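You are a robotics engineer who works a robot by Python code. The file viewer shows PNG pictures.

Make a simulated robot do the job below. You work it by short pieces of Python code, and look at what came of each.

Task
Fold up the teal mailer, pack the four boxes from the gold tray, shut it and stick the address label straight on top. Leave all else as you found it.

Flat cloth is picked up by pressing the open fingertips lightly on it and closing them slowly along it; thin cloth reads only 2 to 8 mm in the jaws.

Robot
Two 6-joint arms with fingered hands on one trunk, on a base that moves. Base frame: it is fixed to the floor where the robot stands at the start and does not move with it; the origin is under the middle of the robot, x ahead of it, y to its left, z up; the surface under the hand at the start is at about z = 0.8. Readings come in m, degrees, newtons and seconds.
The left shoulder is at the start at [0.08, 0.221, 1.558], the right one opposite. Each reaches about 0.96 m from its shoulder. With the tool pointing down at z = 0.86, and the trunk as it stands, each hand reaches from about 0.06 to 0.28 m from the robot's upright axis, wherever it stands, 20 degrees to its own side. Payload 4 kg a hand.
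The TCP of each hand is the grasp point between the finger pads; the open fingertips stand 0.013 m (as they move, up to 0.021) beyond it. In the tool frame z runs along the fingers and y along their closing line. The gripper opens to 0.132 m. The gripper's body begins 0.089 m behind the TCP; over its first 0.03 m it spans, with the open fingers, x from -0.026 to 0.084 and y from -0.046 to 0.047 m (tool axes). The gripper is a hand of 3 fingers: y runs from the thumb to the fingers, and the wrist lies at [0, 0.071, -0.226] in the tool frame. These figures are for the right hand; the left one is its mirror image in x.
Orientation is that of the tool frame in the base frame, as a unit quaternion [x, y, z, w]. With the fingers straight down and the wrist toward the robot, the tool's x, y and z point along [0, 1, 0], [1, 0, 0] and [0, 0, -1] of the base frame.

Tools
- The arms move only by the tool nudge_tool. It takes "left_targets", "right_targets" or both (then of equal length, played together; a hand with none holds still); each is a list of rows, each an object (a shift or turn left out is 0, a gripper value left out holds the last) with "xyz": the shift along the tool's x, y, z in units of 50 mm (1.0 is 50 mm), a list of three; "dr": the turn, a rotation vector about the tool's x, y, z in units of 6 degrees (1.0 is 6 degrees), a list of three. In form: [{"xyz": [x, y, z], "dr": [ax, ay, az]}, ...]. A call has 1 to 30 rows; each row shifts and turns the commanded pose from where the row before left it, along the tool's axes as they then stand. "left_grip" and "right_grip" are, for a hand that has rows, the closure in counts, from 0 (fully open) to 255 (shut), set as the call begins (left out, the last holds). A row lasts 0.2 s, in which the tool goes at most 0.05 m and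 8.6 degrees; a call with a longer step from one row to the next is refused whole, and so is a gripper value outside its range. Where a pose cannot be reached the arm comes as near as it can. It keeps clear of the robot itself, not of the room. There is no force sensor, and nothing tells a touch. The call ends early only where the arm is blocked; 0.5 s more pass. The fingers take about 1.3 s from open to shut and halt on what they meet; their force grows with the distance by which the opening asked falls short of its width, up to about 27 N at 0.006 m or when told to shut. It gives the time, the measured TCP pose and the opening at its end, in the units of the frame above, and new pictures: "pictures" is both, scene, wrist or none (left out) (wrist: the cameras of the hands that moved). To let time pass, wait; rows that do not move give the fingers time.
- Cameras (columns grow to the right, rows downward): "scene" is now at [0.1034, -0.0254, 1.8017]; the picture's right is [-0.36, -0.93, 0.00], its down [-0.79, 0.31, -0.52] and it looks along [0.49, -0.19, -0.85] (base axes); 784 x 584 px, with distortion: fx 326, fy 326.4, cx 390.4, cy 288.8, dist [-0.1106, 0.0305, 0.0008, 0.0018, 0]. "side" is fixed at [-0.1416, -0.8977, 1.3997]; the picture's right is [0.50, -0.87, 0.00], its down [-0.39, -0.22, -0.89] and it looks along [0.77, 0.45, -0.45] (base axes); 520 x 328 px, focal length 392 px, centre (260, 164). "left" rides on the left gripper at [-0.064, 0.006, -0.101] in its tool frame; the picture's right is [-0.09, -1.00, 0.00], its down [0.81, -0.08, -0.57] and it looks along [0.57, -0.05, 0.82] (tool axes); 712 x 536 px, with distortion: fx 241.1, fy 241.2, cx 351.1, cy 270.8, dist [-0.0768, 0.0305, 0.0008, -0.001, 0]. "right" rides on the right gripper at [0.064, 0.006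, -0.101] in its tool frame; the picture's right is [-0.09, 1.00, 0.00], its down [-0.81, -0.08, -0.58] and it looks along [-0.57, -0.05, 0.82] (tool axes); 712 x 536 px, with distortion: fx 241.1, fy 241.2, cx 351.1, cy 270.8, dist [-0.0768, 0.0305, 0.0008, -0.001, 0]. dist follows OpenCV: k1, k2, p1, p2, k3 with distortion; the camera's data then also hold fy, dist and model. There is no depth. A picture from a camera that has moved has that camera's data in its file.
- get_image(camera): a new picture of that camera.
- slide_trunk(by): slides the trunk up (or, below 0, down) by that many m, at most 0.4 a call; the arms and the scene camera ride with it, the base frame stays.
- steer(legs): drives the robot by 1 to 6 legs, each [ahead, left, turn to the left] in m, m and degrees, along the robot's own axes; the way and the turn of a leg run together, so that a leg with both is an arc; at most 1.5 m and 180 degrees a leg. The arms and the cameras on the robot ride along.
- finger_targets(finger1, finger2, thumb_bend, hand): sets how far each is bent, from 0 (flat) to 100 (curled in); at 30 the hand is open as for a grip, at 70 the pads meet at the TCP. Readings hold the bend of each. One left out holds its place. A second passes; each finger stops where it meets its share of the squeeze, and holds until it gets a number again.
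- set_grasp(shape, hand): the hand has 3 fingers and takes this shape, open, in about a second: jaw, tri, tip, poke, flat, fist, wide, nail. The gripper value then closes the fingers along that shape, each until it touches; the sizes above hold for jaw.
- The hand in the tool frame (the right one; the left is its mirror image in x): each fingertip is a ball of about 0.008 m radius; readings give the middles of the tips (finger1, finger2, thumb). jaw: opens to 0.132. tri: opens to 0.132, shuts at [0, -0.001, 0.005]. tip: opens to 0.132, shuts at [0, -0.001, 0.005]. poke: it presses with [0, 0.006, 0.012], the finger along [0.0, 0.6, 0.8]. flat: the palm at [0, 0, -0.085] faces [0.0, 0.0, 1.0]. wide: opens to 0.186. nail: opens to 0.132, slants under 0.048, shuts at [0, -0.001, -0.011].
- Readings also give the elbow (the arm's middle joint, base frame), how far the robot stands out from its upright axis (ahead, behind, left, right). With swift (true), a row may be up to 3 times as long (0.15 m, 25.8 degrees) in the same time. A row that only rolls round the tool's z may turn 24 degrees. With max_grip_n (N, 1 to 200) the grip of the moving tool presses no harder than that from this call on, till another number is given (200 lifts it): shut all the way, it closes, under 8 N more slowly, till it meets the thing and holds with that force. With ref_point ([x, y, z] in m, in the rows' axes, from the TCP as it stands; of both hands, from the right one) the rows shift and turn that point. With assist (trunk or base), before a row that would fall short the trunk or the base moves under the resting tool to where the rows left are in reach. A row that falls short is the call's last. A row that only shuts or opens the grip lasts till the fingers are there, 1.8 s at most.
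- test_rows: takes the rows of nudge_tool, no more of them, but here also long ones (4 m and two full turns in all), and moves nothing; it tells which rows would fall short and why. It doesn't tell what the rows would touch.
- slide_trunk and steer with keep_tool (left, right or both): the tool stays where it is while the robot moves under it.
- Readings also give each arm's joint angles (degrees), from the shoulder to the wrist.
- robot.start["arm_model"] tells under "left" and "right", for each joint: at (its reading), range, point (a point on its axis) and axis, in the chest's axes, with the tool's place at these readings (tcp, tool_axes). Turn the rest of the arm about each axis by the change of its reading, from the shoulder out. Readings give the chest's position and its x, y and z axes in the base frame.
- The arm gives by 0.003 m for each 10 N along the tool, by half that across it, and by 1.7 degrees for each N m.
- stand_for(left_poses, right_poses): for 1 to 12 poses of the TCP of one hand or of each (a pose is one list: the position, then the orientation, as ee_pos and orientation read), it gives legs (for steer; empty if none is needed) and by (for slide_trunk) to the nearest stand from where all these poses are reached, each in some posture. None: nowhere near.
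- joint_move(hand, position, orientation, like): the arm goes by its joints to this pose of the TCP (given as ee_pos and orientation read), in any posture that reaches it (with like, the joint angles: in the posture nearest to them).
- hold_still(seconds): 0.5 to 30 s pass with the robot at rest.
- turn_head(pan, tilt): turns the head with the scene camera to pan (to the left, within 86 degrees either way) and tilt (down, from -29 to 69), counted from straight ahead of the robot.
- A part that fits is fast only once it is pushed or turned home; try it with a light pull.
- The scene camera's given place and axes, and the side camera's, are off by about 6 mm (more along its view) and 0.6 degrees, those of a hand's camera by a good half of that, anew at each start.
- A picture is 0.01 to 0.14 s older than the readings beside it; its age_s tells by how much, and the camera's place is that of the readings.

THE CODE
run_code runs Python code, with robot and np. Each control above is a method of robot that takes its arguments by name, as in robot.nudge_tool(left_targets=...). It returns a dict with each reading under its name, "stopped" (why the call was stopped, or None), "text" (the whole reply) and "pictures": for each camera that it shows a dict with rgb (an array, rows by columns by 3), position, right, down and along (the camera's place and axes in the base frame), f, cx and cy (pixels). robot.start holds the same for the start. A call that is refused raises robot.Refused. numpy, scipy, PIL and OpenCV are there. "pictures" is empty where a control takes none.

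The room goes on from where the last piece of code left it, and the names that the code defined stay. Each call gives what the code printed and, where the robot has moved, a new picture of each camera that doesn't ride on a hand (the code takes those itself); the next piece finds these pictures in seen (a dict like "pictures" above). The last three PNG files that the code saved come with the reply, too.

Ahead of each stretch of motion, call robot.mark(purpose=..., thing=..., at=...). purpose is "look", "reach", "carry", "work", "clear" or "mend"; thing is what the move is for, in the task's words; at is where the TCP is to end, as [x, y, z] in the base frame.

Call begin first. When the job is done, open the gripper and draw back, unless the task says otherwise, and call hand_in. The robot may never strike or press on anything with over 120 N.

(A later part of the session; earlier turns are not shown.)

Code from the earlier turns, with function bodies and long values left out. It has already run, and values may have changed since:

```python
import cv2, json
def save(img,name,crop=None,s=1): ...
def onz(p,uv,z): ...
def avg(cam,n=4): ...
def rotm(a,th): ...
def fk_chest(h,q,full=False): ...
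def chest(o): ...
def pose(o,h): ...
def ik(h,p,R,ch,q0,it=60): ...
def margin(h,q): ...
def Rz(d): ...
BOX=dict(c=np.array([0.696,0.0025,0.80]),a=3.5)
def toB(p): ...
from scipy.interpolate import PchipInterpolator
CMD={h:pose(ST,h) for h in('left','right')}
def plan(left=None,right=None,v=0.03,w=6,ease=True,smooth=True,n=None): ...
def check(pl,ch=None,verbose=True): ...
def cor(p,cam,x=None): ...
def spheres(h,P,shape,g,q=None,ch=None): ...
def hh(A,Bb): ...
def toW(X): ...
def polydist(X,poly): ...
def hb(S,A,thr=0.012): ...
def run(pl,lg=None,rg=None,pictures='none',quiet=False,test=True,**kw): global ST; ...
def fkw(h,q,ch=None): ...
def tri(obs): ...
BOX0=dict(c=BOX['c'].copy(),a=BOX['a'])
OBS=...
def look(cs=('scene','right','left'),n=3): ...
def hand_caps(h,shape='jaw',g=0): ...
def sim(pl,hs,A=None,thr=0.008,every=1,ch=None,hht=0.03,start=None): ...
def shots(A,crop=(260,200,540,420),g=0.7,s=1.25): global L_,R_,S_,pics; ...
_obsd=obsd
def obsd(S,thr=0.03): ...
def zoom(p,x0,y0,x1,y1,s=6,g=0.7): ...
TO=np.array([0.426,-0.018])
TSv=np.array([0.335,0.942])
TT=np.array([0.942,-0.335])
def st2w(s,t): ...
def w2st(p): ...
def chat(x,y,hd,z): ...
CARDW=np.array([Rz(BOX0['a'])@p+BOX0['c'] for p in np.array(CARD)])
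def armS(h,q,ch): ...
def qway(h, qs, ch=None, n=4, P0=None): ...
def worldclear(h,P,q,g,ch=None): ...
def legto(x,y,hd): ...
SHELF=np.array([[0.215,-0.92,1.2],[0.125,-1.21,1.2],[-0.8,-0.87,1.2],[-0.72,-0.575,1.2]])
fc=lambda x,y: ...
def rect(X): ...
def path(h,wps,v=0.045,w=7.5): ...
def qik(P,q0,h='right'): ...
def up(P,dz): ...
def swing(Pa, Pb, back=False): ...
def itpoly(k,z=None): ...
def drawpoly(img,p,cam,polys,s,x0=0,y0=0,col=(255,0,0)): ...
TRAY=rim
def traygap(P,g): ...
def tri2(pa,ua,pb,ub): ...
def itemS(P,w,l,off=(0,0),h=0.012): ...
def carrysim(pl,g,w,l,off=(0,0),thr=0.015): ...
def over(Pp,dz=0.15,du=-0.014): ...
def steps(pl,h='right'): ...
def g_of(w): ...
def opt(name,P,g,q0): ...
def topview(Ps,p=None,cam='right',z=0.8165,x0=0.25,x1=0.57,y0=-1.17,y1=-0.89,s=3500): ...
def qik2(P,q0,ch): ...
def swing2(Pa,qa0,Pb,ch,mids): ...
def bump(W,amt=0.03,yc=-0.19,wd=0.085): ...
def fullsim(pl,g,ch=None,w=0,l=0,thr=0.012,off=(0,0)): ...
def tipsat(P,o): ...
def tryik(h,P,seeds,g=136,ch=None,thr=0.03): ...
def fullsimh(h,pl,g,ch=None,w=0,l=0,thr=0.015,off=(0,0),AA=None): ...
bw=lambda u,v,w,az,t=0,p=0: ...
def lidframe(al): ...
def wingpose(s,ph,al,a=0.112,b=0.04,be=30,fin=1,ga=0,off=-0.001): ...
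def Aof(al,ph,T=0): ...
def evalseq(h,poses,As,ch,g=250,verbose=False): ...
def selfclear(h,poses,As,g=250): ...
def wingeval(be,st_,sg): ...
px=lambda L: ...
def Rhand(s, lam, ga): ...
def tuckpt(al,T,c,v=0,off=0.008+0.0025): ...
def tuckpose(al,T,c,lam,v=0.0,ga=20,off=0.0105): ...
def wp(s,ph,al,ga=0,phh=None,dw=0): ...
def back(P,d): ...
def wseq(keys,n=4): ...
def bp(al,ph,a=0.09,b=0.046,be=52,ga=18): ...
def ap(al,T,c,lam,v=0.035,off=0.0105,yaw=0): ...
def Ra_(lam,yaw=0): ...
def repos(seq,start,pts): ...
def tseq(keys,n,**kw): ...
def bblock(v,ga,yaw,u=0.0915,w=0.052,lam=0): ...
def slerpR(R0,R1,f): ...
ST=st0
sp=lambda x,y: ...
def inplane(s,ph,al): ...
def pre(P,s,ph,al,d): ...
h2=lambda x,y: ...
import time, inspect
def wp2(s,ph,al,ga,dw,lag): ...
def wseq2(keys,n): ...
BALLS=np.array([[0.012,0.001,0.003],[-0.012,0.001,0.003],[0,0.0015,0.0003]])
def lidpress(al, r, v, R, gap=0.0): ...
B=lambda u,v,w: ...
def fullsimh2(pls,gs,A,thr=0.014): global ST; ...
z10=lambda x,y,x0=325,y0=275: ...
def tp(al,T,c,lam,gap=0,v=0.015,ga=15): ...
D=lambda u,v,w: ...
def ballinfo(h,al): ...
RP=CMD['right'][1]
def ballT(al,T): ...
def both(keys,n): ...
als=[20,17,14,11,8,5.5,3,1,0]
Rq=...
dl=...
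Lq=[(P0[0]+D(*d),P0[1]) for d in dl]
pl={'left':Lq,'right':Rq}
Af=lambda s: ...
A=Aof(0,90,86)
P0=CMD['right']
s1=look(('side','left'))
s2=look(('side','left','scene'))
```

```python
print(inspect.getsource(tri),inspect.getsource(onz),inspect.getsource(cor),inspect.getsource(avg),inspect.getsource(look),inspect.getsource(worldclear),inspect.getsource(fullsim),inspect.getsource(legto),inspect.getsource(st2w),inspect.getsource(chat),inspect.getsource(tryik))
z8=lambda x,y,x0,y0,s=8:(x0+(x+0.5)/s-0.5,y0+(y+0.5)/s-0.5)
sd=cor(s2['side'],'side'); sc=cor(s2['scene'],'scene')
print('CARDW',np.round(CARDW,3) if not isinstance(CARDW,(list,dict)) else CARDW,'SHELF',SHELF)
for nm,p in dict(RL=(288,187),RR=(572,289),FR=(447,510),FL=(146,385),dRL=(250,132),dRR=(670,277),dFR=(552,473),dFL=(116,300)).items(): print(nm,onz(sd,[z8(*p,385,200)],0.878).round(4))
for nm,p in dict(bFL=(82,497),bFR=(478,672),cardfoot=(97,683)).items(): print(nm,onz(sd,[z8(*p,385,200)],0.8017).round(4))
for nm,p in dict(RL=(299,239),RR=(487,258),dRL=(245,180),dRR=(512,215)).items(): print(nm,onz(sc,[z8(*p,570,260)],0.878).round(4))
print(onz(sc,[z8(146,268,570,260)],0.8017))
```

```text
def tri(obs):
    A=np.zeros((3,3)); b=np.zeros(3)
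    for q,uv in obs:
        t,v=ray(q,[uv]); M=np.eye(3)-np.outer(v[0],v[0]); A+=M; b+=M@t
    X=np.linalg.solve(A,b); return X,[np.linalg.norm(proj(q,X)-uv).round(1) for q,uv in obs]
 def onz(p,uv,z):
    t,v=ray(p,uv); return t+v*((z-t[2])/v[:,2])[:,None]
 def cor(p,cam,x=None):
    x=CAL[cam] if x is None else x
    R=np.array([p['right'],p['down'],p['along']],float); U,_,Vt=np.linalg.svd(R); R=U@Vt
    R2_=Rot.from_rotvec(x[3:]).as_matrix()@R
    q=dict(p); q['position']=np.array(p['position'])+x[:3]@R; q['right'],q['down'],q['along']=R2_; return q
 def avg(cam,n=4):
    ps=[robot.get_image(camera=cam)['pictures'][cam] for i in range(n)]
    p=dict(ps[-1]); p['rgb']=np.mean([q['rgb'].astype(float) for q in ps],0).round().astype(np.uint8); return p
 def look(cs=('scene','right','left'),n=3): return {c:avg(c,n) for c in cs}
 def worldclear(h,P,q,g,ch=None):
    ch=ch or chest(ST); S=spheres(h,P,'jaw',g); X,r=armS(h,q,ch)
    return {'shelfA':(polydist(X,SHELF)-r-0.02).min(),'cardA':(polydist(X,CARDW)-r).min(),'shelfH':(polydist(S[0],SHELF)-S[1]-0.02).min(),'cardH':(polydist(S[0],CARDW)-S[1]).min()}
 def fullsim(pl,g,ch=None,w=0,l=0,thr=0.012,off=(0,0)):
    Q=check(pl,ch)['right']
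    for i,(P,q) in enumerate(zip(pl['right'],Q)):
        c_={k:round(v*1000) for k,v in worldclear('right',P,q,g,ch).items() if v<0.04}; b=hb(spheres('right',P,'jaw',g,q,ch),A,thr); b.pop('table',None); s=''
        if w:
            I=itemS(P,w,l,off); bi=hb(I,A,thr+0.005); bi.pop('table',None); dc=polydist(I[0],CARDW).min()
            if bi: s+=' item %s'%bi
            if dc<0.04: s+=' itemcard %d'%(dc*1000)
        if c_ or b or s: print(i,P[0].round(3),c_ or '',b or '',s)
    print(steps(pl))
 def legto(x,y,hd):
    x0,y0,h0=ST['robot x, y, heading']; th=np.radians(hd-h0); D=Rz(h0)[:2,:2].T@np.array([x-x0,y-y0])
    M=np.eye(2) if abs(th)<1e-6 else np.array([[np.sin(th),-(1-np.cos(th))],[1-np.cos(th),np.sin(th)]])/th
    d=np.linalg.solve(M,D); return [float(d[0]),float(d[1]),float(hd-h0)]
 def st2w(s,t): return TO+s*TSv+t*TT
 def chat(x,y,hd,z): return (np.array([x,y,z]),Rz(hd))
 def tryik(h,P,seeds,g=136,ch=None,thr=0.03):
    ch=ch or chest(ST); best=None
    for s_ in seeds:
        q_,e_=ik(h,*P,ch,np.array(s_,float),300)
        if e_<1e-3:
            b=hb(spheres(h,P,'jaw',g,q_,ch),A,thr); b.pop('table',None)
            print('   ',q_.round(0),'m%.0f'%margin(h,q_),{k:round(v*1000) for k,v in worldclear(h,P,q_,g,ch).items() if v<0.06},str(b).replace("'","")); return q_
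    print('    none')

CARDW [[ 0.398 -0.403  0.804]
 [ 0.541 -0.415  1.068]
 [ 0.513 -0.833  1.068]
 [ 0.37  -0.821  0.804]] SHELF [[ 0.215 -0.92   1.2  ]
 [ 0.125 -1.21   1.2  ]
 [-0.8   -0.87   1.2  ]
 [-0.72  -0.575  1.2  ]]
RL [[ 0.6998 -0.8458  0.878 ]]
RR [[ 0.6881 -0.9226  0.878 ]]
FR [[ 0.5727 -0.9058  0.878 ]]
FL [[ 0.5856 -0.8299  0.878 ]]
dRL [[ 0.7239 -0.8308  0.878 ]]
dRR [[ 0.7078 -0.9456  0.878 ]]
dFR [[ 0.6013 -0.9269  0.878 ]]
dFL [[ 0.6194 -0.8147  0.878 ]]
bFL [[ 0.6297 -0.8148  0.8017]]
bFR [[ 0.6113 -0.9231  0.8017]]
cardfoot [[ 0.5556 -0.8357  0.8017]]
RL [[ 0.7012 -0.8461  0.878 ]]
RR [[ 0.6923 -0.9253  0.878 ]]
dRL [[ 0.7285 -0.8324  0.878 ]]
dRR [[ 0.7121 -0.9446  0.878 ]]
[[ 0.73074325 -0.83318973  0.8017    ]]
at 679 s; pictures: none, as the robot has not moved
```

```python
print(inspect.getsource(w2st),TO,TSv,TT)
print(w2st(np.array([0.12,-0.143,0])) if True else 0)
for nm in ('TRAY','DISP','OBS','OB'):
    if nm in globals(): print(nm,globals()[nm] if nm!='OBS' else list(globals()[nm]) )
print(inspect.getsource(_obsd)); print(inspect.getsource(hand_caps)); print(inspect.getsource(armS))
s8=look(('scene','side'),8)
save(zoom(s8['side'],275,235,400,328,12),'a.png'); save(zoom(s8['scene'],470,270,784,520,5),'b.png')
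```

```text
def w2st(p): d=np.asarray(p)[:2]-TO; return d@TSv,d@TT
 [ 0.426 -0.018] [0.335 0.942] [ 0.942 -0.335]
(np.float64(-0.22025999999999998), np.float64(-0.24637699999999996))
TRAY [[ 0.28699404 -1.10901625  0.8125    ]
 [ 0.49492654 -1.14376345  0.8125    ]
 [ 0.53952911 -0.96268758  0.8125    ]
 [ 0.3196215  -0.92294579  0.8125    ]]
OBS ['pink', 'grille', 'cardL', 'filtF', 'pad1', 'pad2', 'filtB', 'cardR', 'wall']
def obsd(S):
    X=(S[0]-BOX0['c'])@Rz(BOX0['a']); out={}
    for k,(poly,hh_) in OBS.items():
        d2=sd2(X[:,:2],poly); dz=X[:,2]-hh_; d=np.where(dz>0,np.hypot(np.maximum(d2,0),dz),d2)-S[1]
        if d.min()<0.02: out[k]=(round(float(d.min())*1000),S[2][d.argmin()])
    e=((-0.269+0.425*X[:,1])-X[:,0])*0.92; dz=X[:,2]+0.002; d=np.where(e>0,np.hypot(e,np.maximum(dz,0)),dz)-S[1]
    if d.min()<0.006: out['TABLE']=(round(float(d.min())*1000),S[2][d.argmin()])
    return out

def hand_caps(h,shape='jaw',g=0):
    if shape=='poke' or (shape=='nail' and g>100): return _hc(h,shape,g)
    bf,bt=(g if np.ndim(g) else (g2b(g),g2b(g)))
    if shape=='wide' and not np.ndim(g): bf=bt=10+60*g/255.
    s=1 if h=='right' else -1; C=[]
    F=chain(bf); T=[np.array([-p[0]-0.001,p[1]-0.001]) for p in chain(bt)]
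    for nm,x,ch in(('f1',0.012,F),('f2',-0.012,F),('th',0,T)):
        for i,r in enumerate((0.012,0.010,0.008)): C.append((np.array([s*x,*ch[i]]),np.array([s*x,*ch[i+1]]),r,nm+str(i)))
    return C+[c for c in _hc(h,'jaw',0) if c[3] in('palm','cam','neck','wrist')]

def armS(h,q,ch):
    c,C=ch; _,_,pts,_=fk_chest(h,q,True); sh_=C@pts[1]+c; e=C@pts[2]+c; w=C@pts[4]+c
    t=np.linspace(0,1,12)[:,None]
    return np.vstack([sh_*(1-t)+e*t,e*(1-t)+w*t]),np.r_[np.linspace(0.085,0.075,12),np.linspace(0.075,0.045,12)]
at 679 s; pictures: a.png, b.png
```

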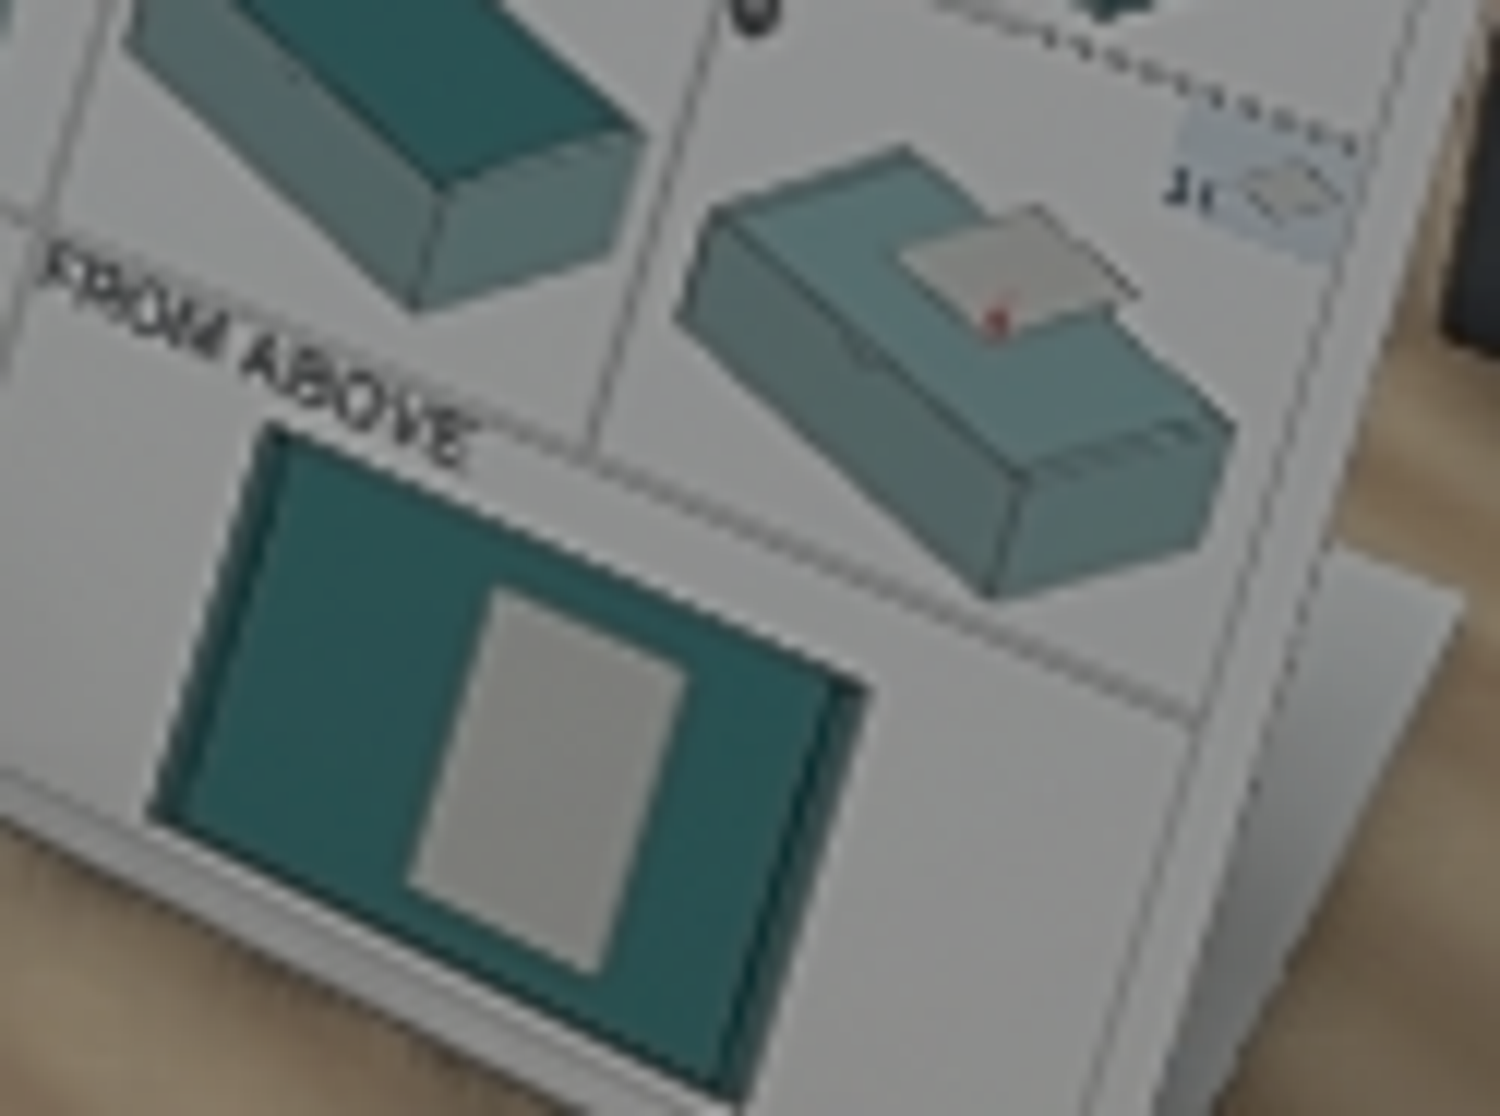

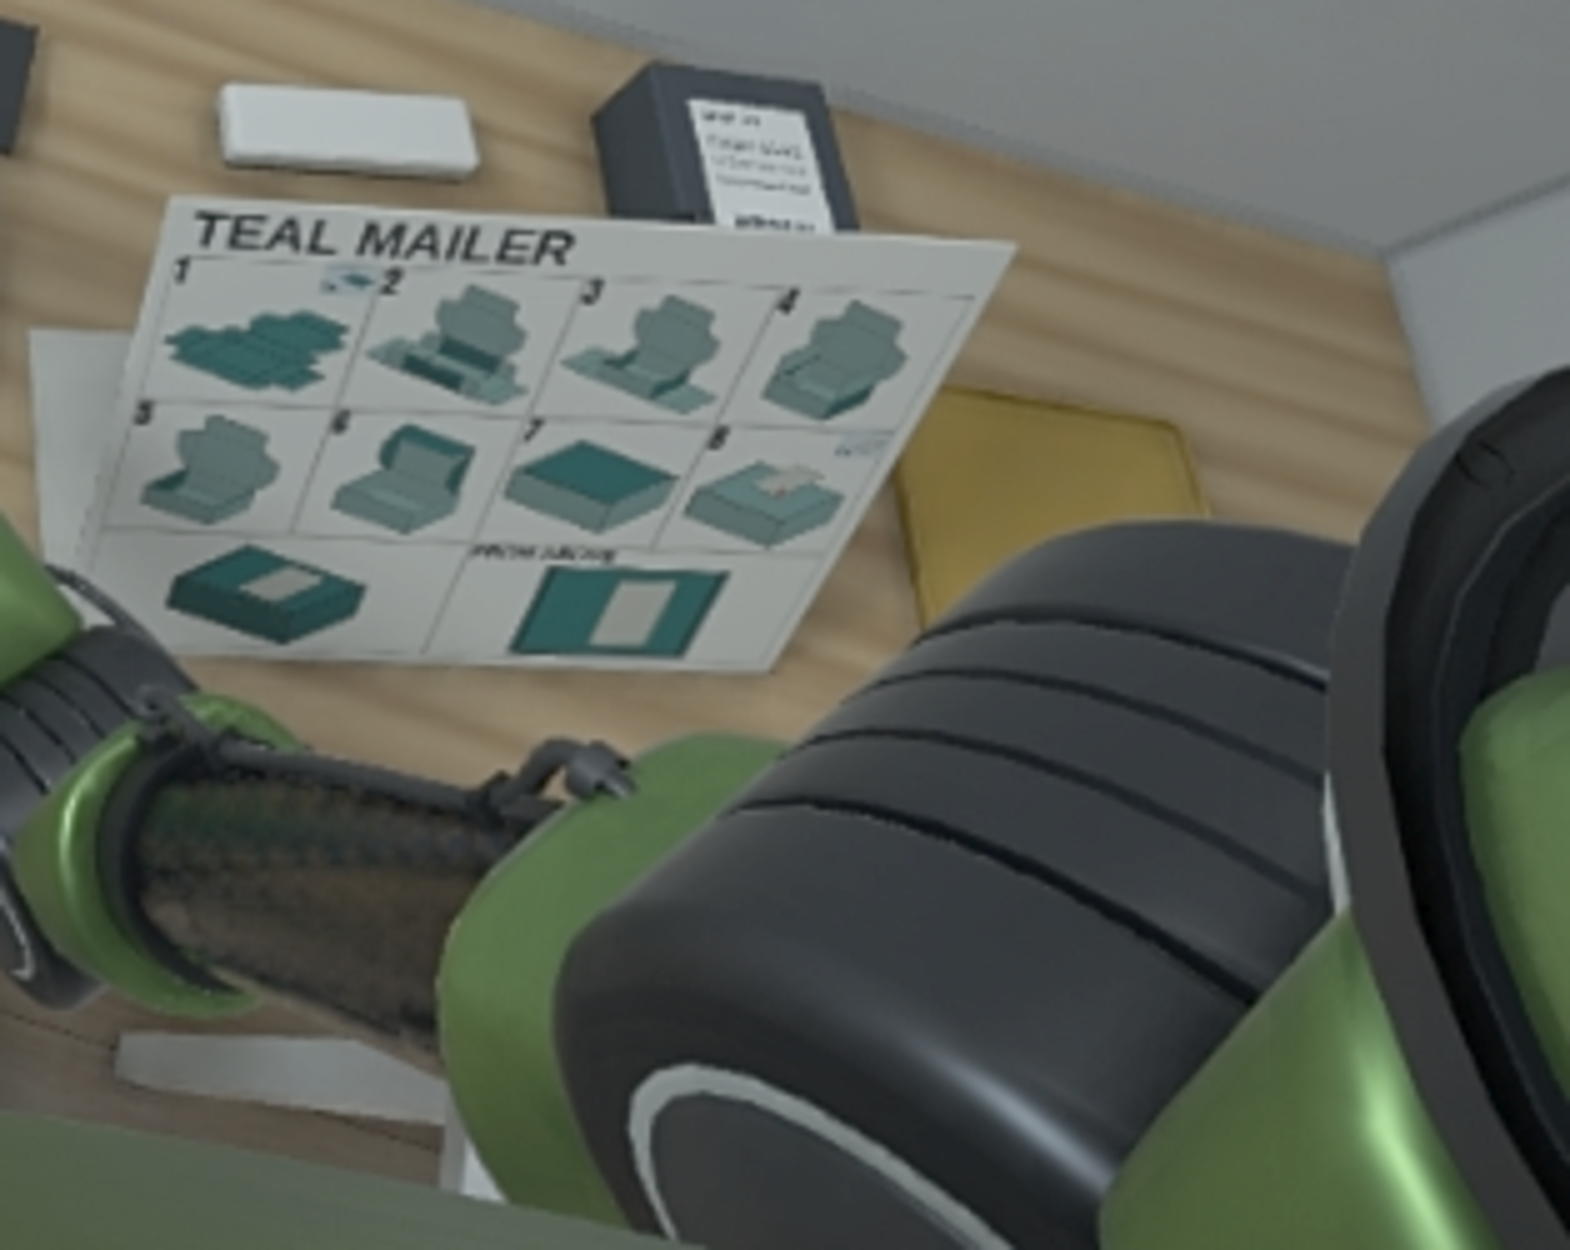

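```python
H=cv2.getPerspectiveTransform(np.float32([(268,424),(872,688),(742,1105),(148,812)]),np.float32([(0.080,0.1205),(0.080,-0.1205),(-0.080,-0.1205),(-0.080,0.1205)]))
print(cv2.perspectiveTransform(np.float32([[(497,584),(689,670),(596,977),(405,879)]]),H).round(4))
LF=np.array([0.5795,-0.868,0.878]); LA=-8.3
def boxd(X,c,a,half):
    Y=np.abs((X-c)@Rz(a))-half; return np.linalg.norm(np.maximum(Y,0),axis=1)+np.minimum(Y.max(1),0)
DISPC=(np.array([0.6645,-0.880,0.8395]),-8.3,np.array([0.055,0.0575,0.038]))
FOOT=np.array([[0.398,-0.403,0.805],[0.583,-0.415,0.805],[0.556,-0.836,0.805],[0.37,-0.821,0.805]])
def Rlab(yaw,pitch,a=None,roll=0):
    # y up (fingers on top), z forward; yaw relative to the label's axis, pitch down
    a=LA if a is None else a
    return Rz(a+yaw)@rotm((0,1,0),np.radians(pitch))@np.c_[(0,1,0),(0,0,1),(1,0,0)]@rotm((0,0,1),np.radians(roll))
def grasp(yaw,pitch,d=0.017,side=-0.008):
    R=Rlab(yaw,pitch); return (LF+Rz(LA)@np.array([d,side,0])-R[:,2]*0.0045,R)
def clr(h,P,q,g,ch):
    S=spheres(h,P,'jaw',g); X,r=armS(h,q,ch); o={}
    def put(k,d,nm=None): o[k]=(int(round(d.min()*1000)),nm[d.argmin()] if nm else 'arm')
    put('shelfA',polydist(X,SHELF)-r-0.02); put('cardA',polydist(X,CARDW)-r)
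    put('shelfH',polydist(S[0],SHELF)-S[1]-0.02,S[2]); put('cardH',polydist(S[0],CARDW)-S[1],S[2]); put('foot',polydist(S[0],FOOT)-S[1],S[2])
    put('disp',boxd(S[0],*DISPC)-S[1],S[2]); put('tray',polydist(S[0],TRAY+[0,0,0.005])-S[1],S[2]); put('table',S[0][:,2]-S[1]-0.8017,S[2])
    return o
sh_=lambda o,t=40:str({k:v for k,v in o.items() if v[0]<t}).replace("'","")
for st in((0.12,-0.143,-0.5,1.25),(0.126,-0.268,-18.2,1.385),(0.126,-0.268,-18.2,1.33),(0.14,-0.27,-30,1.385)):
  ch=chat(*st); print(st)
  for yaw in(20,30,40):
    P=grasp(yaw,10)
    q,e=ik('right',P[0],P[1],ch,np.array([40,-10,0,60,-90,-60,120.]),300)
    q2,e2=ik('right',P[0],P[1],ch,np.array([40,-10,0,60,90,60,-60.]),300)
    print('  ',yaw,'e%.3f m%.0f'%(e,margin('right',q)),q.round(0),'| e%.3f m%.0f'%(e2,margin('right',q2)),q2.round(0),sh_(clr('right',P,q if e<e2+1e-4 else q2,200,ch)))
print(ST['right_joint angles'],[j['range'] for j in robot.start['arm_model']['right']['joints']] if 'joints' in robot.start['arm_model']['right'] else robot.start['arm_model']['right'].keys())
```

```text
[[[ 0.0589  0.0183]
  [ 0.0587 -0.0577]
  [-0.061  -0.0586]
  [-0.0592  0.0185]]]
(0.12, -0.143, -0.5, 1.25)
   20 e0.000 m22 [ 70.  35.   0.  65.  39. -93. -78.] | e0.651 m0 [  88.  -23.    0.  134.  164.   43. -172.] {cardH: (27, cam), disp: (10, th2), table: (25, th0)}
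   30 e0.000 m20 [ 71.  43.   0.  51.  40. -95. -90.] | e0.724 m0 [  95.  -30.    0.  134.  164.   25. -172.] {cardH: (32, cam), disp: (10, th2), tray: (39, palm), table: (25, th0)}
   40 e0.000 m22 [  70.   55.    0.   28. -141.   93.   76.] | e0.000 m22 [  70.   55.    0.   28.   39.  -93. -104.] {disp: (9, th2), tray: (34, palm), table: (25, th0)}
(0.126, -0.268, -18.2, 1.385)
   20 e0.000 m40 [ 40.  18.   0.  69.  39. -75. -76.] | e0.512 m0 [  52.  -19.    0.  112.  164.   33. -172.] {cardH: (27, cam), disp: (10, th2), table: (25, th0)}
   30 e0.000 m35 [ 41.  25.   0.  59.  40. -80. -87.] | e0.594 m0 [  59.  -25.    0.  114.  164.   23. -172.] {cardH: (32, cam), disp: (10, th2), tray: (39, palm), table: (25, th0)}
   40 e0.000 m24 [  42.   34.    0.   45. -140.   82.   81.] | e0.000 m33 [ 42.  34.   0.  45.  40. -82. -99.] {disp: (9, th2), tray: (34, palm), table: (25, th0)}
(0.126, -0.268, -18.2, 1.33)
   20 e0.000 m32 [ 40.  17.   0.  79.  37. -83. -70.] | e0.529 m0 [  52.  -22.    0.  123.  164.   41. -172.] {cardH: (27, cam), disp: (10, th2), table: (25, th0)}
   30 e0.000 m28 [ 41.  24.   0.  70.  39. -87. -81.] | e0.618 m0 [  60.  -29.    0.  125.  164.   29. -172.] {cardH: (32, cam), disp: (10, th2), tray: (39, palm), table: (25, th0)}
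   40 e0.000 m24 [  42.   31.    0.   59. -140.   91.   89.] | e0.000 m24 [ 42.  31.   0.  59.  40. -91. -91.] {disp: (9, th2), tray: (34, palm), table: (25, th0)}
(0.14, -0.27, -30, 1.385)
   20 e0.000 m43 [ 25.  22.   0.  64.  38. -72. -75.] | e0.485 m0 [  35.  -13.    0.  107.  164.   36. -172.] {cardH: (27, cam), disp: (10, th2), table: (25, th0)}
   30 e0.000 m39 [ 27.  29.   0.  52.  40. -76. -87.] | e0.573 m0 [  41.  -19.    0.  110.  164.   28. -172.] {cardH: (32, cam), disp: (10, th2), tray: (39, palm), table: (25, th0)}
   40 e0.000 m25 [  27.   40.    0.   33. -139.   77.   80.] | e0.000 m32 [  27.   40.    0.   34.   41.  -77. -100.] {disp: (9, th2), tray: (34, palm), table: (25, th0)}
[-29.7, 7.9, 0.0, 93.8, -25.9, -93.9, -55.9] dict_keys(['at', 'range', 'point', 'axis', 'slides', 'tcp', 'tool_axes'])
at 679 s; pictures: none, as the robot has not moved
```

```python
c0,C0=chest(ST); print(c0,ST['left_joint angles'],pose(ST,'left')[0],pose(ST,'right')[0])
A=Aof(-1.5,90,86)
def placeP(th,yaw=25,pitch=10,d=0.017,side=-0.008,gap=0.0,uc=0.003,vc=-0.02,Ll=0.116):
    # label pitched nose-down by th with its far edge on the lid
    Rl=Rz(BOX['a'])@rotm((0,1,0),np.radians(th)); far=toW(np.array([uc+Ll/2,vc,0.0755+gap]))
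    R=Rl@Rlab(yaw,pitch,0); return (far+Rl@np.array([-Ll+d,side,0])-R[:,2]*0.0045,R)
for z in(1.25,1.29,1.33):
    ch=(np.array([c0[0],c0[1],z]),C0); print(z)
    for yaw in(20,28):
        P=grasp(yaw,10); q,e=ik('right',P[0],P[1],ch,np.array([70,35,0,60,40,-90,-80.]),300)
        print('  g',yaw,'e%.3f m%.0f'%(e,margin('right',q)),q.round(0),sh_(clr('right',P,q,200,ch),90))
    for th in(15,25):
        P=placeP(th); q,e=ik('right',P[0],P[1],ch,np.array([-10,-10,0,110,0,-50,-80.]),300)
        b=hb(spheres('right',P,'jaw',240,q,ch),A,0.02); b.pop('table',0)
        print('  p',th,toB(P[0]).round(3),'e%.3f m%.0f'%(e,margin('right',q)),q.round(0),sh_(clr('right',P,q,200,ch),90),sh_(b))
print(robot.start['arm_model']['right']['range'])
```

```text
[ 0.1219 -0.1397  1.4828] [-67.2, -23.4, 0.0, 90.4, -83.1, -89.3, 20.1] [ 0.5084 -0.0859  0.9256] [ 0.6627 -0.1371  0.9289]
1.25
  g 20 e0.000 m22 [ 71.  35.   0.  64.  40. -93. -78.] {cardA: (45, arm), cardH: (27, cam), foot: (53, th1), disp: (10, th2), tray: (49, palm), table: (25, th0)}
  g 28 e0.000 m20 [ 71.  42.   0.  53.  40. -95. -88.] {cardA: (47, arm), cardH: (30, cam), foot: (56, th1), disp: (10, th2), tray: (41, palm), table: (25, th0)}
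  p 15 [-0.038 -0.03   0.103] e0.000 m9 [ -29.   -9.    0.  138.    4. -102.    8.] {table: (67, th1)} {F: (1, th1), L: (3, th1), T: (3, th1)}
  p 25 [-0.032 -0.03   0.12 ] e0.027 m0 [ -25.    0.    0.  137.   11. -115.   11.] {} {}
1.29
  g 20 e0.000 m27 [ 71.  35.   0.  58.  40. -88. -83.] {cardA: (49, arm), cardH: (27, cam), foot: (53, th1), disp: (10, th2), tray: (49, palm), table: (25, th0)}
  g 28 e0.000 m26 [ 71.  43.   0.  45.  40. -89. -92.] {cardA: (53, arm), cardH: (30, cam), foot: (56, th1), disp: (10, th2), tray: (41, palm), table: (25, th0)}
  p 15 [-0.038 -0.03   0.103] e0.000 m13 [-29. -13.   0. 134.   4. -94.   7.] {table: (67, th1)} {F: (1, th1), L: (3, th1), T: (3, th1)}
  p 25 [-0.032 -0.03   0.12 ] e0.000 m3 [ -25.   -4.    0.  134.   10. -112.    9.] {} {}
1.33
  g 20 e0.000 m33 [ 71.  36.   0.  49.  40. -82. -87.] {cardA: (53, arm), cardH: (27, cam), foot: (53, th1), disp: (10, th2), tray: (49, palm), table: (25, th0)}
  g 28 e0.000 m30 [ 71.  46.   0.  32.  40. -82. -99.] {cardA: (59, arm), cardH: (30, cam), foot: (56, th1), disp: (10, th2), tray: (41, palm), table: (25, th0)}
  p 15 [-0.038 -0.03   0.103] e0.000 m18 [-29. -15.   0. 129.   4. -87.   7.] {table: (67, th1)} {F: (1, th1), L: (3, th1), T: (3, th1)}
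  p 25 [-0.032 -0.03   0.12 ] e0.000 m11 [ -25.   -8.    0.  129.    9. -104.    8.] {} {}
[[-107.0, 107.0], [-66.0, 124.0], [0.0, 0.0], [2.0, 147.0], [-164.0, 164.0], [-115.0, 115.0], [-172.0, 172.0]]
at 679 s; pictures: none, as the robot has not moved
```

```python
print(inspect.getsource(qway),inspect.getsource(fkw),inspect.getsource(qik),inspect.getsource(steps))
DZ=0.17; chL=(c0-[0,0,DZ],C0)
for yaw in(26,30,34):
    P=grasp(yaw,10,side=-0.01); q,e=ik('right',P[0],P[1],chL,np.array([70,35,0,60,40,-90,-80.]),300)
    print('  g',yaw,'e%.3f m%.0f'%(e,margin('right',q)),q.round(0),sh_(clr('right',P,q,200,chL),90))
    for th in(15,25):
        P=placeP(th,yaw,side=-0.01); q,e=ik('right',P[0],P[1],chL,np.array([-10,-10,0,110,0,-50,-80.]),300)
        b=hb(spheres('right',P,'jaw',240,q,chL),A,0.02); b.pop('table',0)
        print('  p',th,toB(P[0]).round(3),'e%.3f m%.0f'%(e,margin('right',q)),q.round(0),sh_(b))
for lam in(25,35,45):
  for ga in(20,35):
    R=Rhand(1,lam,ga); o=BALLS@R.T; i=np.argmin(o[:,2]); P=(B(0.045,-0.02,0.084)-o[i],R)
    q,e=ik('left',P[0],P[1],chL,np.array([-20,10,0,90,-10,-90,-70.]),300)
    S=spheres('left',P,'jaw',255,q,chL); Pp=placeP(20,30,side=-0.01); qq,_=ik('right',*Pp,chL,np.array([-10,-10,0,110,0,-50,-80.]),300)
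    m=np.array([n not in('f12','f22','th2') for n in S[2]]); b=hb((S[0][m],S[1][m],list(np.array(S[2])[m])),A,0.03); b={k:(x[0],str(x[1])) for k,x in b.items() if k=='L'}
    print('L',lam,ga,'e%.3f m%.0f'%(e,margin('left',q)),q.round(0),hh(S,spheres('right',Pp,'jaw',240,qq,chL)),b)
```

```text
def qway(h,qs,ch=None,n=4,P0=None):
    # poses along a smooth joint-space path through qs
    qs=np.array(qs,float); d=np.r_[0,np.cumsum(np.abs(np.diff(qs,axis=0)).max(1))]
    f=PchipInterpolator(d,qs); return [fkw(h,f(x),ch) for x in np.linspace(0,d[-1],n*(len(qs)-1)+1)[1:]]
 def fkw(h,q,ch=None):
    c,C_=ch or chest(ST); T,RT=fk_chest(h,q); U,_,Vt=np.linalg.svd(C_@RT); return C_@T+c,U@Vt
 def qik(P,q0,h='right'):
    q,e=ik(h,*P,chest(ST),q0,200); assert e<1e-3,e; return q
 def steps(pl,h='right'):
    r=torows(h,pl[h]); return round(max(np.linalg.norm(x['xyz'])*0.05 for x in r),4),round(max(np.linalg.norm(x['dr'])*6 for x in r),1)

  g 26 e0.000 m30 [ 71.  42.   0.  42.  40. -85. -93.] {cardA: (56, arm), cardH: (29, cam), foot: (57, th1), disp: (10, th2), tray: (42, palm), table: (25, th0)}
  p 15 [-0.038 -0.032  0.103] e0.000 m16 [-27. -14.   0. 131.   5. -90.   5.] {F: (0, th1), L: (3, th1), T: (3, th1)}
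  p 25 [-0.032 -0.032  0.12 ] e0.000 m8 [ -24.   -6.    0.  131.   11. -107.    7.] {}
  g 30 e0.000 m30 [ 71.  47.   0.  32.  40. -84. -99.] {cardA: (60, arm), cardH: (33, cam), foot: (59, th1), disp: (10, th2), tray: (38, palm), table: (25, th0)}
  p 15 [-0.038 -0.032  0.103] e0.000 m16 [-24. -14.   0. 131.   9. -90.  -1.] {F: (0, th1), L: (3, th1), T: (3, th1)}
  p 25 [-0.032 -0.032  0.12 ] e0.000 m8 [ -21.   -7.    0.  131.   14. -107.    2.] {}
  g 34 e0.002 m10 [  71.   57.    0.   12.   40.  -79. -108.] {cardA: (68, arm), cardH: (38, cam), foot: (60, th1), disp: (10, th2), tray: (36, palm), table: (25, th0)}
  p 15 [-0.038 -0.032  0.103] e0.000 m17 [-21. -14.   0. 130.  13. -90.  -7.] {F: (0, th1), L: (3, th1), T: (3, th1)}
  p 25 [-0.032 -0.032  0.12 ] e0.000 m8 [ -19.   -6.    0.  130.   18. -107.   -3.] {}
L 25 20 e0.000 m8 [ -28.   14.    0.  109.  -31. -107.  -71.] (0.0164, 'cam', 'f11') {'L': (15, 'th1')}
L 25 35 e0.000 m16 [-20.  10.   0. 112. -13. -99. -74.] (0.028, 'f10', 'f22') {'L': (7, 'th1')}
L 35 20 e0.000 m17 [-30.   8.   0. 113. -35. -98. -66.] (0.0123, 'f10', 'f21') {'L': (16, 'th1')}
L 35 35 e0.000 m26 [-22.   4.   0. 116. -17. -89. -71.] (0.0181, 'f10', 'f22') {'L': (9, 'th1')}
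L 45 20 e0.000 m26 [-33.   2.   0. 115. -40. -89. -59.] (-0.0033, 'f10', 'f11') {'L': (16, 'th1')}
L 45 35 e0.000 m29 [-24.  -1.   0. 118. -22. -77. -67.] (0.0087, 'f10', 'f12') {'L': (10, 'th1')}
at 679 s; pictures: none, as the robot has not moved
```

```python
YW,PT,SD=26,10,-0.01
G=grasp(YW,PT,side=SD)
PG=(G[0]+[-0.05,-0.035,0.022],G[1]); PGh=(PG[0]+[0,0,DZ],PG[1])
qG=qik(PGh,np.array([70,35,0,60,40,-90,-80.])); print(qG.round(0),margin('right',qG),PGh[0].round(3))
for dz in np.linspace(0,DZ,7):
    ch=(c0-[0,0,dz],C0); print(round(dz,2),sh_(clr('right',(PGh[0]-[0,0,dz],PGh[1]),qG,190,ch),60))
q0=np.array(ST['right_joint angles'])
# via points: up from the lid, then over the card
V1=(CMD['right'][0]+[-0.05,-0.03,0.13],CMD['right'][1]); q1=qik(V1,q0)
best=[]
for x2 in(0.46,0.52,0.58):
  for z2 in(1.17,1.21):
    R2_=slerpR(CMD['right'][1],G[1],0.62); V2=(np.array([x2,-0.5,z2]),Rz(-20)@R2_)
    q2,e=ik('right',*V2,chest(ST),(q1+qG)/2,200)
    V3=(np.array([x2+0.02,-0.80,z2-0.02]),Rz(-10)@slerpR(CMD['right'][1],G[1],0.92)); q3,e3=ik('right',*V3,chest(ST),qG,200)
    qs=np.array([q0,q1,q2,q3,qG]); d=np.r_[0,np.cumsum(np.abs(np.diff(qs,axis=0)).max(1))]; f=PchipInterpolator(d,qs); mn={}
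    for t in np.linspace(0,d[-1],30):
        q=f(t); o=clr('right',fkw('right',q),q,190,chest(ST))
        for k,v in o.items():
            if k not in mn or v[0]<mn[k][0]: mn[k]=v
    print(x2,z2,'e %.3f %.3f'%(e,e3),q1.round(0),q2.round(0),q3.round(0),min(margin('right',q) for q in qs).round(0),sh_(mn,70))
```

```text
[ 76.  47.   0.  37.  40. -88. -97.] 27.025811081435762 [ 0.541 -0.917  1.071]
0.0 {shelfA: (35, arm)}
0.03 {shelfA: (39, arm)}
0.06 {shelfA: (48, arm)}
0.08 {}
0.11 {cardH: (52, cam)}
0.14 {cardH: (46, cam)}
0.17 {cardH: (42, cam), disp: (55, th2), tray: (33, th0), table: (45, th0)}
0.46 1.17 e 0.060 0.000 [ -29.    6.    0.  119.  -28. -114.  -67.] [  58.  -21.    0.  147.   20. -113.  -70.] [  79.   19.    0.   99.   40. -110.  -76.] 0.0 {shelfA: (21, arm), shelfH: (20, wrist), cardH: (1, th2)}
0.46 1.21 e 0.072 0.000 [ -29.    6.    0.  119.  -28. -114.  -67.] [  58.  -15.    0.  147.   22. -115.  -65.] [  79.   22.    0.  102.   41. -115.  -72.] 0.0 {shelfA: (27, arm), shelfH: (42, wrist), cardH: (22, th1)}
0.52 1.17 e 0.020 0.000 [ -29.    6.    0.  119.  -28. -114.  -67.] [  44.  -13.    0.  147.   15. -112.  -59.] [  73.   21.    0.   96.   38. -106.  -72.] 0.0 {shelfA: (35, arm), shelfH: (54, wrist), cardH: (29, th1)}
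0.52 1.21 e 0.038 0.000 [ -29.    6.    0.  119.  -28. -114.  -67.] [  44.   -7.    0.  147.   16. -115.  -56.] [  73.   24.    0.   99.   39. -110.  -68.] 0.0 {shelfA: (35, arm), shelfH: (60, wrist), cardH: (62, th1)}
0.58 1.17 e 0.000 0.000 [ -29.    6.    0.  119.  -28. -114.  -67.] [  35.   -6.    0.  143.   11. -111.  -52.] [  66.   24.    0.   91.   36. -101.  -68.] 1.0 {shelfA: (35, arm), shelfH: (60, wrist), cardH: (31, th0)}
0.58 1.21 e 0.032 0.000 [ -29.    6.    0.  119.  -28. -114.  -67.] [  35.    0.    0.  146.   11. -115.  -50.] [  66.   27.    0.   94.   37. -105.  -65.] 0.0 {shelfA: (35, arm), shelfH: (60, wrist), cardH: (59, th0)}
at 679 s; pictures: none, as the robot has not moved
```

```python
PG=(G[0]+[-0.038,-0.028,0.025],G[1]); PGh=(PG[0]+[0,0,DZ],PG[1])
qG=qik(PGh,qG); print(qG.round(0),margin('right',qG),PGh[0].round(3))
for dz in np.linspace(0,DZ,7):
    ch=(c0-[0,0,dz],C0); print(round(dz,2),sh_(clr('right',(PGh[0]-[0,0,dz],PGh[1]),qG,190,ch),60))
print(OBS['wall'][0].round(2))
def evalq(qs,n=24):
    qs=np.array(qs,float); d=np.r_[0,np.cumsum(np.abs(np.diff(qs,axis=0)).max(1))]; f=PchipInterpolator(d,qs); mn={}; X=[]
    for t in np.linspace(0,d[-1],n):
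        q=f(t); P=fkw('right',q); X.append(P[0]); o=clr('right',P,q,190,chest(ST)); o.pop('disp'); 
        o['wall']=(int(1000*(0.40-w2st(P[0])[1])),'tcp')
        for k,v in o.items():
            if k not in mn or v[0]<mn[k][0]: mn[k]=v
    X=np.array(X); return np.linalg.norm(np.diff(X,axis=0),axis=1).sum(),X,mn
print(w2st(np.array([0.7285,-0.8324])),w2st(G[0]))
res=[]
for a2,a4,a6 in [(12,112,-85),(18,110,-85),(18,118,-90),(24,105,-85),(24,112,-92)]:
  for b2,b4 in[(28,90),(34,85),(28,100)]:
    qs=[q0,[-10,a2,0,a4,-12,a6,-64],[40,b2,0,b4,20,-88,-82],qG]
    L,X,mn=evalq(qs); print((a2,a4,a6,b2,b4),'L%.2f zmax%.2f xmax%.2f'%(L,X[:,2].max(),X[:,0].max()),sh_(mn,70))
```

```text
[ 75.  45.   0.  40.  40. -89. -95.] 26.38219574565443 [ 0.553 -0.91   1.074]
0.0 {shelfA: (47, arm)}
0.03 {shelfA: (50, arm)}
0.06 {shelfA: (59, arm), cardH: (58, cam)}
0.08 {cardH: (49, cam)}
0.11 {cardH: (41, cam)}
0.14 {cardH: (36, cam), disp: (51, th2)}
0.17 {cardH: (34, cam), disp: (44, th2), tray: (40, th0), table: (48, th0)}
Traceback (most recent call last):
  File "code437", line 5, in <module>
    print(OBS['wall'][0].round(2))
          ^^^^^^^^^^^^^^^^^^^^
AttributeError: 'list' object has no attribute 'round'. Did you mean: 'count'?
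at 679 s; pictures: none, as the robot has not moved
```

```python
WP=np.c_[np.array(OBS['wall'][0]),np.zeros(len(OBS['wall'][0]))]@Rz(BOX0['a']).T+BOX0['c']; print([np.round(w2st(p),2) for p in WP])
def evalq(qs,n=24):
    qs=np.array(qs,float); d=np.r_[0,np.cumsum(np.abs(np.diff(qs,axis=0)).max(1))]; f=PchipInterpolator(d,qs); mn={}; X=[]
    for t in np.linspace(0,d[-1],n):
        q=f(t); P=fkw('right',q); X.append(P[0]); o=clr('right',P,q,190,chest(ST)); o.pop('disp'); 
        o['t']=(-int(1000*(w2st(P[0])[1])),'tcp')
        for k,v in o.items():
            if k not in mn or v[0]<mn[k][0]: mn[k]=v
    X=np.array(X); return np.linalg.norm(np.diff(X,axis=0),axis=1).sum(),X,mn
print(w2st(np.array([0.7285,-0.8324])),w2st(G[0]))
for a2,a4,a6 in [(8,115,-85),(12,112,-85),(14,120,-90),(18,110,-85)]:
  for b2,b4 in[(22,95),(28,90),(24,105)]:
    qs=[q0,[-10,a2,0,a4,-12,a6,-64],[40,b2,0,b4,20,-88,-82],qG]
    L,X,mn=evalq(qs); print((a2,a4,a6,b2,b4),'L%.2f zmax%.2f xmax%.2f'%(L,X[:,2].max(),X[:,0].max()),sh_(mn,70))
```

```text
[array([0.75, 0.6 ]), array([-0.23,  0.61]), array([-0.24,  0.84]), array([0.75, 0.85])]
(np.float64(-0.6658272999999999), np.float64(0.557779)) (np.float64(-0.7584423325085696), np.float64(0.4444448366284448))
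(8, 115, -85, 22, 95) L1.00 zmax1.13 xmax0.78 {shelfA: (47, arm), cardH: (34, cam), t: (-510, tcp)}
(8, 115, -85, 28, 90) L1.03 zmax1.15 xmax0.80 {shelfA: (47, arm), cardH: (48, cam), t: (-541, tcp)}
(8, 115, -85, 24, 105) L1.07 zmax1.23 xmax0.78 {shelfA: (47, arm), t: (-517, tcp)}
(12, 112, -85, 22, 95) L1.02 zmax1.14 xmax0.80 {shelfA: (47, arm), cardH: (31, cam), t: (-509, tcp)}
(12, 112, -85, 28, 90) L1.05 zmax1.16 xmax0.81 {shelfA: (47, arm), cardH: (46, cam), t: (-541, tcp)}
(12, 112, -85, 24, 105) L1.09 zmax1.23 xmax0.80 {shelfA: (47, arm), t: (-516, tcp)}
(14, 120, -90, 22, 95) L1.09 zmax1.21 xmax0.80 {shelfA: (47, arm), cardH: (22, cam), t: (-510, tcp)}
(14, 120, -90, 28, 90) L1.12 zmax1.22 xmax0.81 {shelfA: (47, arm), cardH: (39, cam), t: (-541, tcp)}
(14, 120, -90, 24, 105) L1.13 zmax1.22 xmax0.80 {shelfA: (47, arm), cardH: (65, cam), t: (-516, tcp)}
(18, 110, -85, 22, 95) L1.09 zmax1.18 xmax0.83 {shelfA: (47, arm), cardH: (25, cam), t: (-516, tcp)}
(18, 110, -85, 28, 90) L1.12 zmax1.20 xmax0.84 {shelfA: (47, arm), cardH: (41, cam), t: (-543, tcp)}
(18, 110, -85, 24, 105) L1.14 zmax1.22 xmax0.83 {shelfA: (47, arm), cardH: (67, cam), t: (-520, tcp)}
at 679 s; pictures: none, as the robot has not moved
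```

```python
qs=np.array([q0,[-12,8,0,115,-14,-86,-63],[40,25,0,102,20,-88,-82],qG],float)
wq=qway('right',qs,n=5); wq[-1]=PGh
RLp=Rhand(1,28,35)
LW=(B(0.02,0.15,0.17+DZ),RLp)
qL0=np.array(ST['left_joint angles']); qLW=qik(LW,np.array([-20,10,0,110,-13,-99,-74.]),'left'); print(qL0,qLW.round(0),margin('left',qLW))
wl=qway('left',[qL0,qLW],n=6); wl[-1]=LW
print([toB(p[0]).round(2).tolist() for p in wl])
pr=plan(right=wq,v=0.045,w=7.5,n=30); pll=plan(left=wl,v=0.04,w=7,n=22)
pl={'right':pr['right'],'left':pll['left']+[LW]*8}
print(steps(pl,'right'),steps(pl,'left'))
Q=check(pl)
for i in range(30):
    o=clr('right',pl['right'][i],Q['right'][i],190,chest(ST)); s=sh_(o,55)
    Sl=spheres('left',pl['left'][i],'jaw',255,Q['left'][i]); Sr=spheres('right',pl['right'][i],'jaw',190,Q['right'][i])
    d=hh(Sl,Sr); bl=hb(Sl,A,0.03); br=hb(Sr,A,0.03)
    if s!='{}' or d[0]<0.06 or bl or br: print(i,s,d if d[0]<0.06 else '',sh_(bl),sh_(br))
```

```text
[-67.2 -23.4   0.   90.4 -83.1 -89.3  20.1] [   4.    7.    0.  130.   -3. -109.  -95.] 5.791384808987345
[[-0.08, 0.06, 0.12], [-0.05, 0.08, 0.12], [-0.02, 0.08, 0.15], [0.0, 0.09, 0.2], [0.02, 0.11, 0.26], [0.02, 0.15, 0.34]]
(np.float64(0.0427), np.float64(4.7)) (np.float64(0.0271), np.float64(5.3))
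right rows 30 min margin 22 max err 0.0000 max joint step 7 end q [ 75.  45.   0.  40.  40. -89. -95.]
left rows 30 min margin 6 max err 0.0000 max joint step 7 end q [   4.    7.    0.  130.   -3. -109.  -95.]
2 {}  {F: (30, f12)} {}
3 {}  {F: (27, f12)} {}
4 {}  {F: (25, f12)} {}
5 {}  {F: (26, f12), L: (29, f12), T: (29, f12)} {}
6 {}  {F: (29, f12), L: (29, f12), T: (29, f12)} {}
29 {shelfA: (47, arm)}  {} {}
at 679 s; pictures: none, as the robot has not moved
```

```python
RLp=Rhand(1,38,35); LW=(B(0.02,0.16,0.15+DZ),RLp)
R0=CMD['left'][1]
wl=[(B(-0.085,0.06,0.175),slerpR(R0,RLp,0.3)),(B(-0.025,0.115,0.255),slerpR(R0,RLp,0.7)),LW]
pll=plan(left=wl,v=0.04,w=7,n=20); pl={'right':pr['right'],'left':pll['left']+[LW]*10}
print(steps(pl,'left')); Q=check(pl); ok=True
for i in range(30):
    Sl=spheres('left',pl['left'][i],'jaw',255,Q['left'][i]); Sr=spheres('right',pl['right'][i],'jaw',190,Q['right'][i])
    d=hh(Sl,Sr); bl=hb(Sl,A,0.025); bl.update(obsd(Sl))
    if d[0]<0.05 or bl: print(i,d,sh_(bl)); ok=False
Sl=spheres('left',(LW[0]-[0,0,DZ],RLp),'jaw',255,Q['left'][-1],chL); print('after drop',hb(Sl,A,0.05),obsd(Sl), 'elbow z',(C0@fk_chest('left',Q['left'][-1],True)[2][2]+chL[0]).round(2))
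if ok:
    robot.mark(purpose='reach',thing='address label',at=[float(x) for x in PG[0]])
    run(pl,rg=185)
    s3=look(('scene','side','right')); save(s3['right']['rgb'],'c.png')
```

```text
(np.float64(0.0179), np.float64(3.0))
right rows 30 min margin 22 max err 0.0000 max joint step 7 end q [ 75.  45.   0.  40.  40. -89. -95.]
left rows 30 min margin 13 max err 0.0001 max joint step 12 end q [  7.  -1.   0. 132.  -1. -92. -95.]
after drop {} {} elbow z [0.23 0.08 0.94]
right box [-0.0649 -0.7887  0.2692] err mm [-1.1  2.2 -0.9] deg 0.1 w 0.036 bend [59.0, 59.0, 59.0]
left box [0.0202 0.1604 0.3201] err mm [0.2 0.4 0.1] deg 0.2 w 0.0 bend [73.0, 73.0, 73.0]
at 686 s; pictures: scene, side, c.png
```

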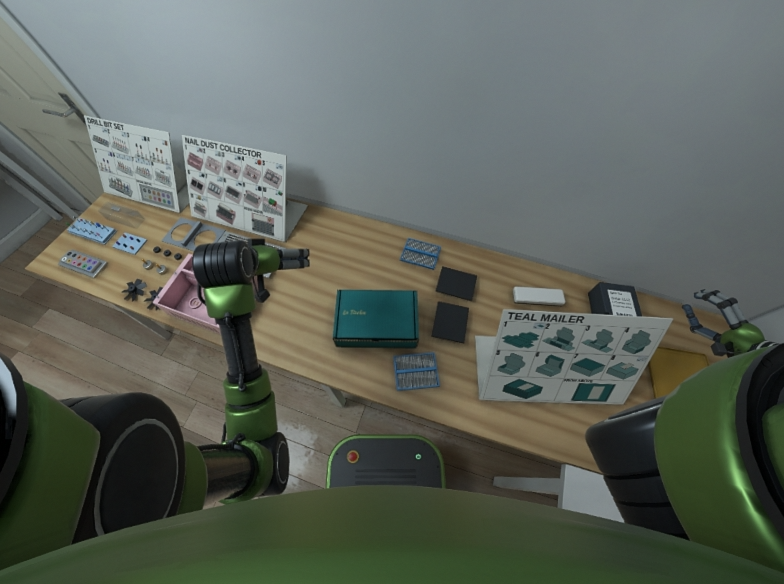

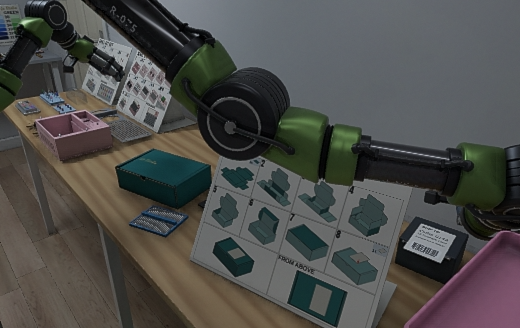

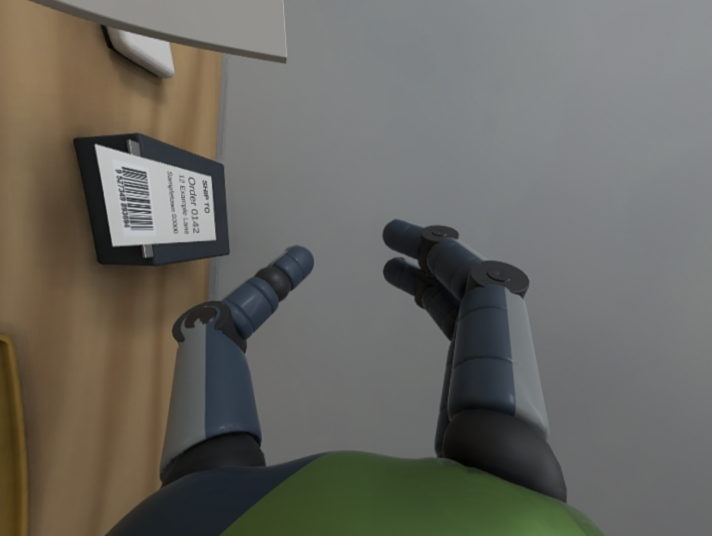

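```python
save(zoom(s3['right'],60,110,250,290,8,1.0),'a.png'); save(zoom(s3['scene'],325,275,435,355,10),'b.png')
r3=cor(s3['right'],'right')
print('card corner',tri([(r3,(286,61)),(cor(s2['side'],'side'),(412.5,183.5)),(cor(s3['scene'],'scene'),(673,318))]))
```

```text
card corner (array([ 0.51249102, -0.83331733,  1.06745301]), [np.float64(8.3), np.float64(1.3), np.float64(0.8)])
at 686 s; pictures: a.png, b.png
```

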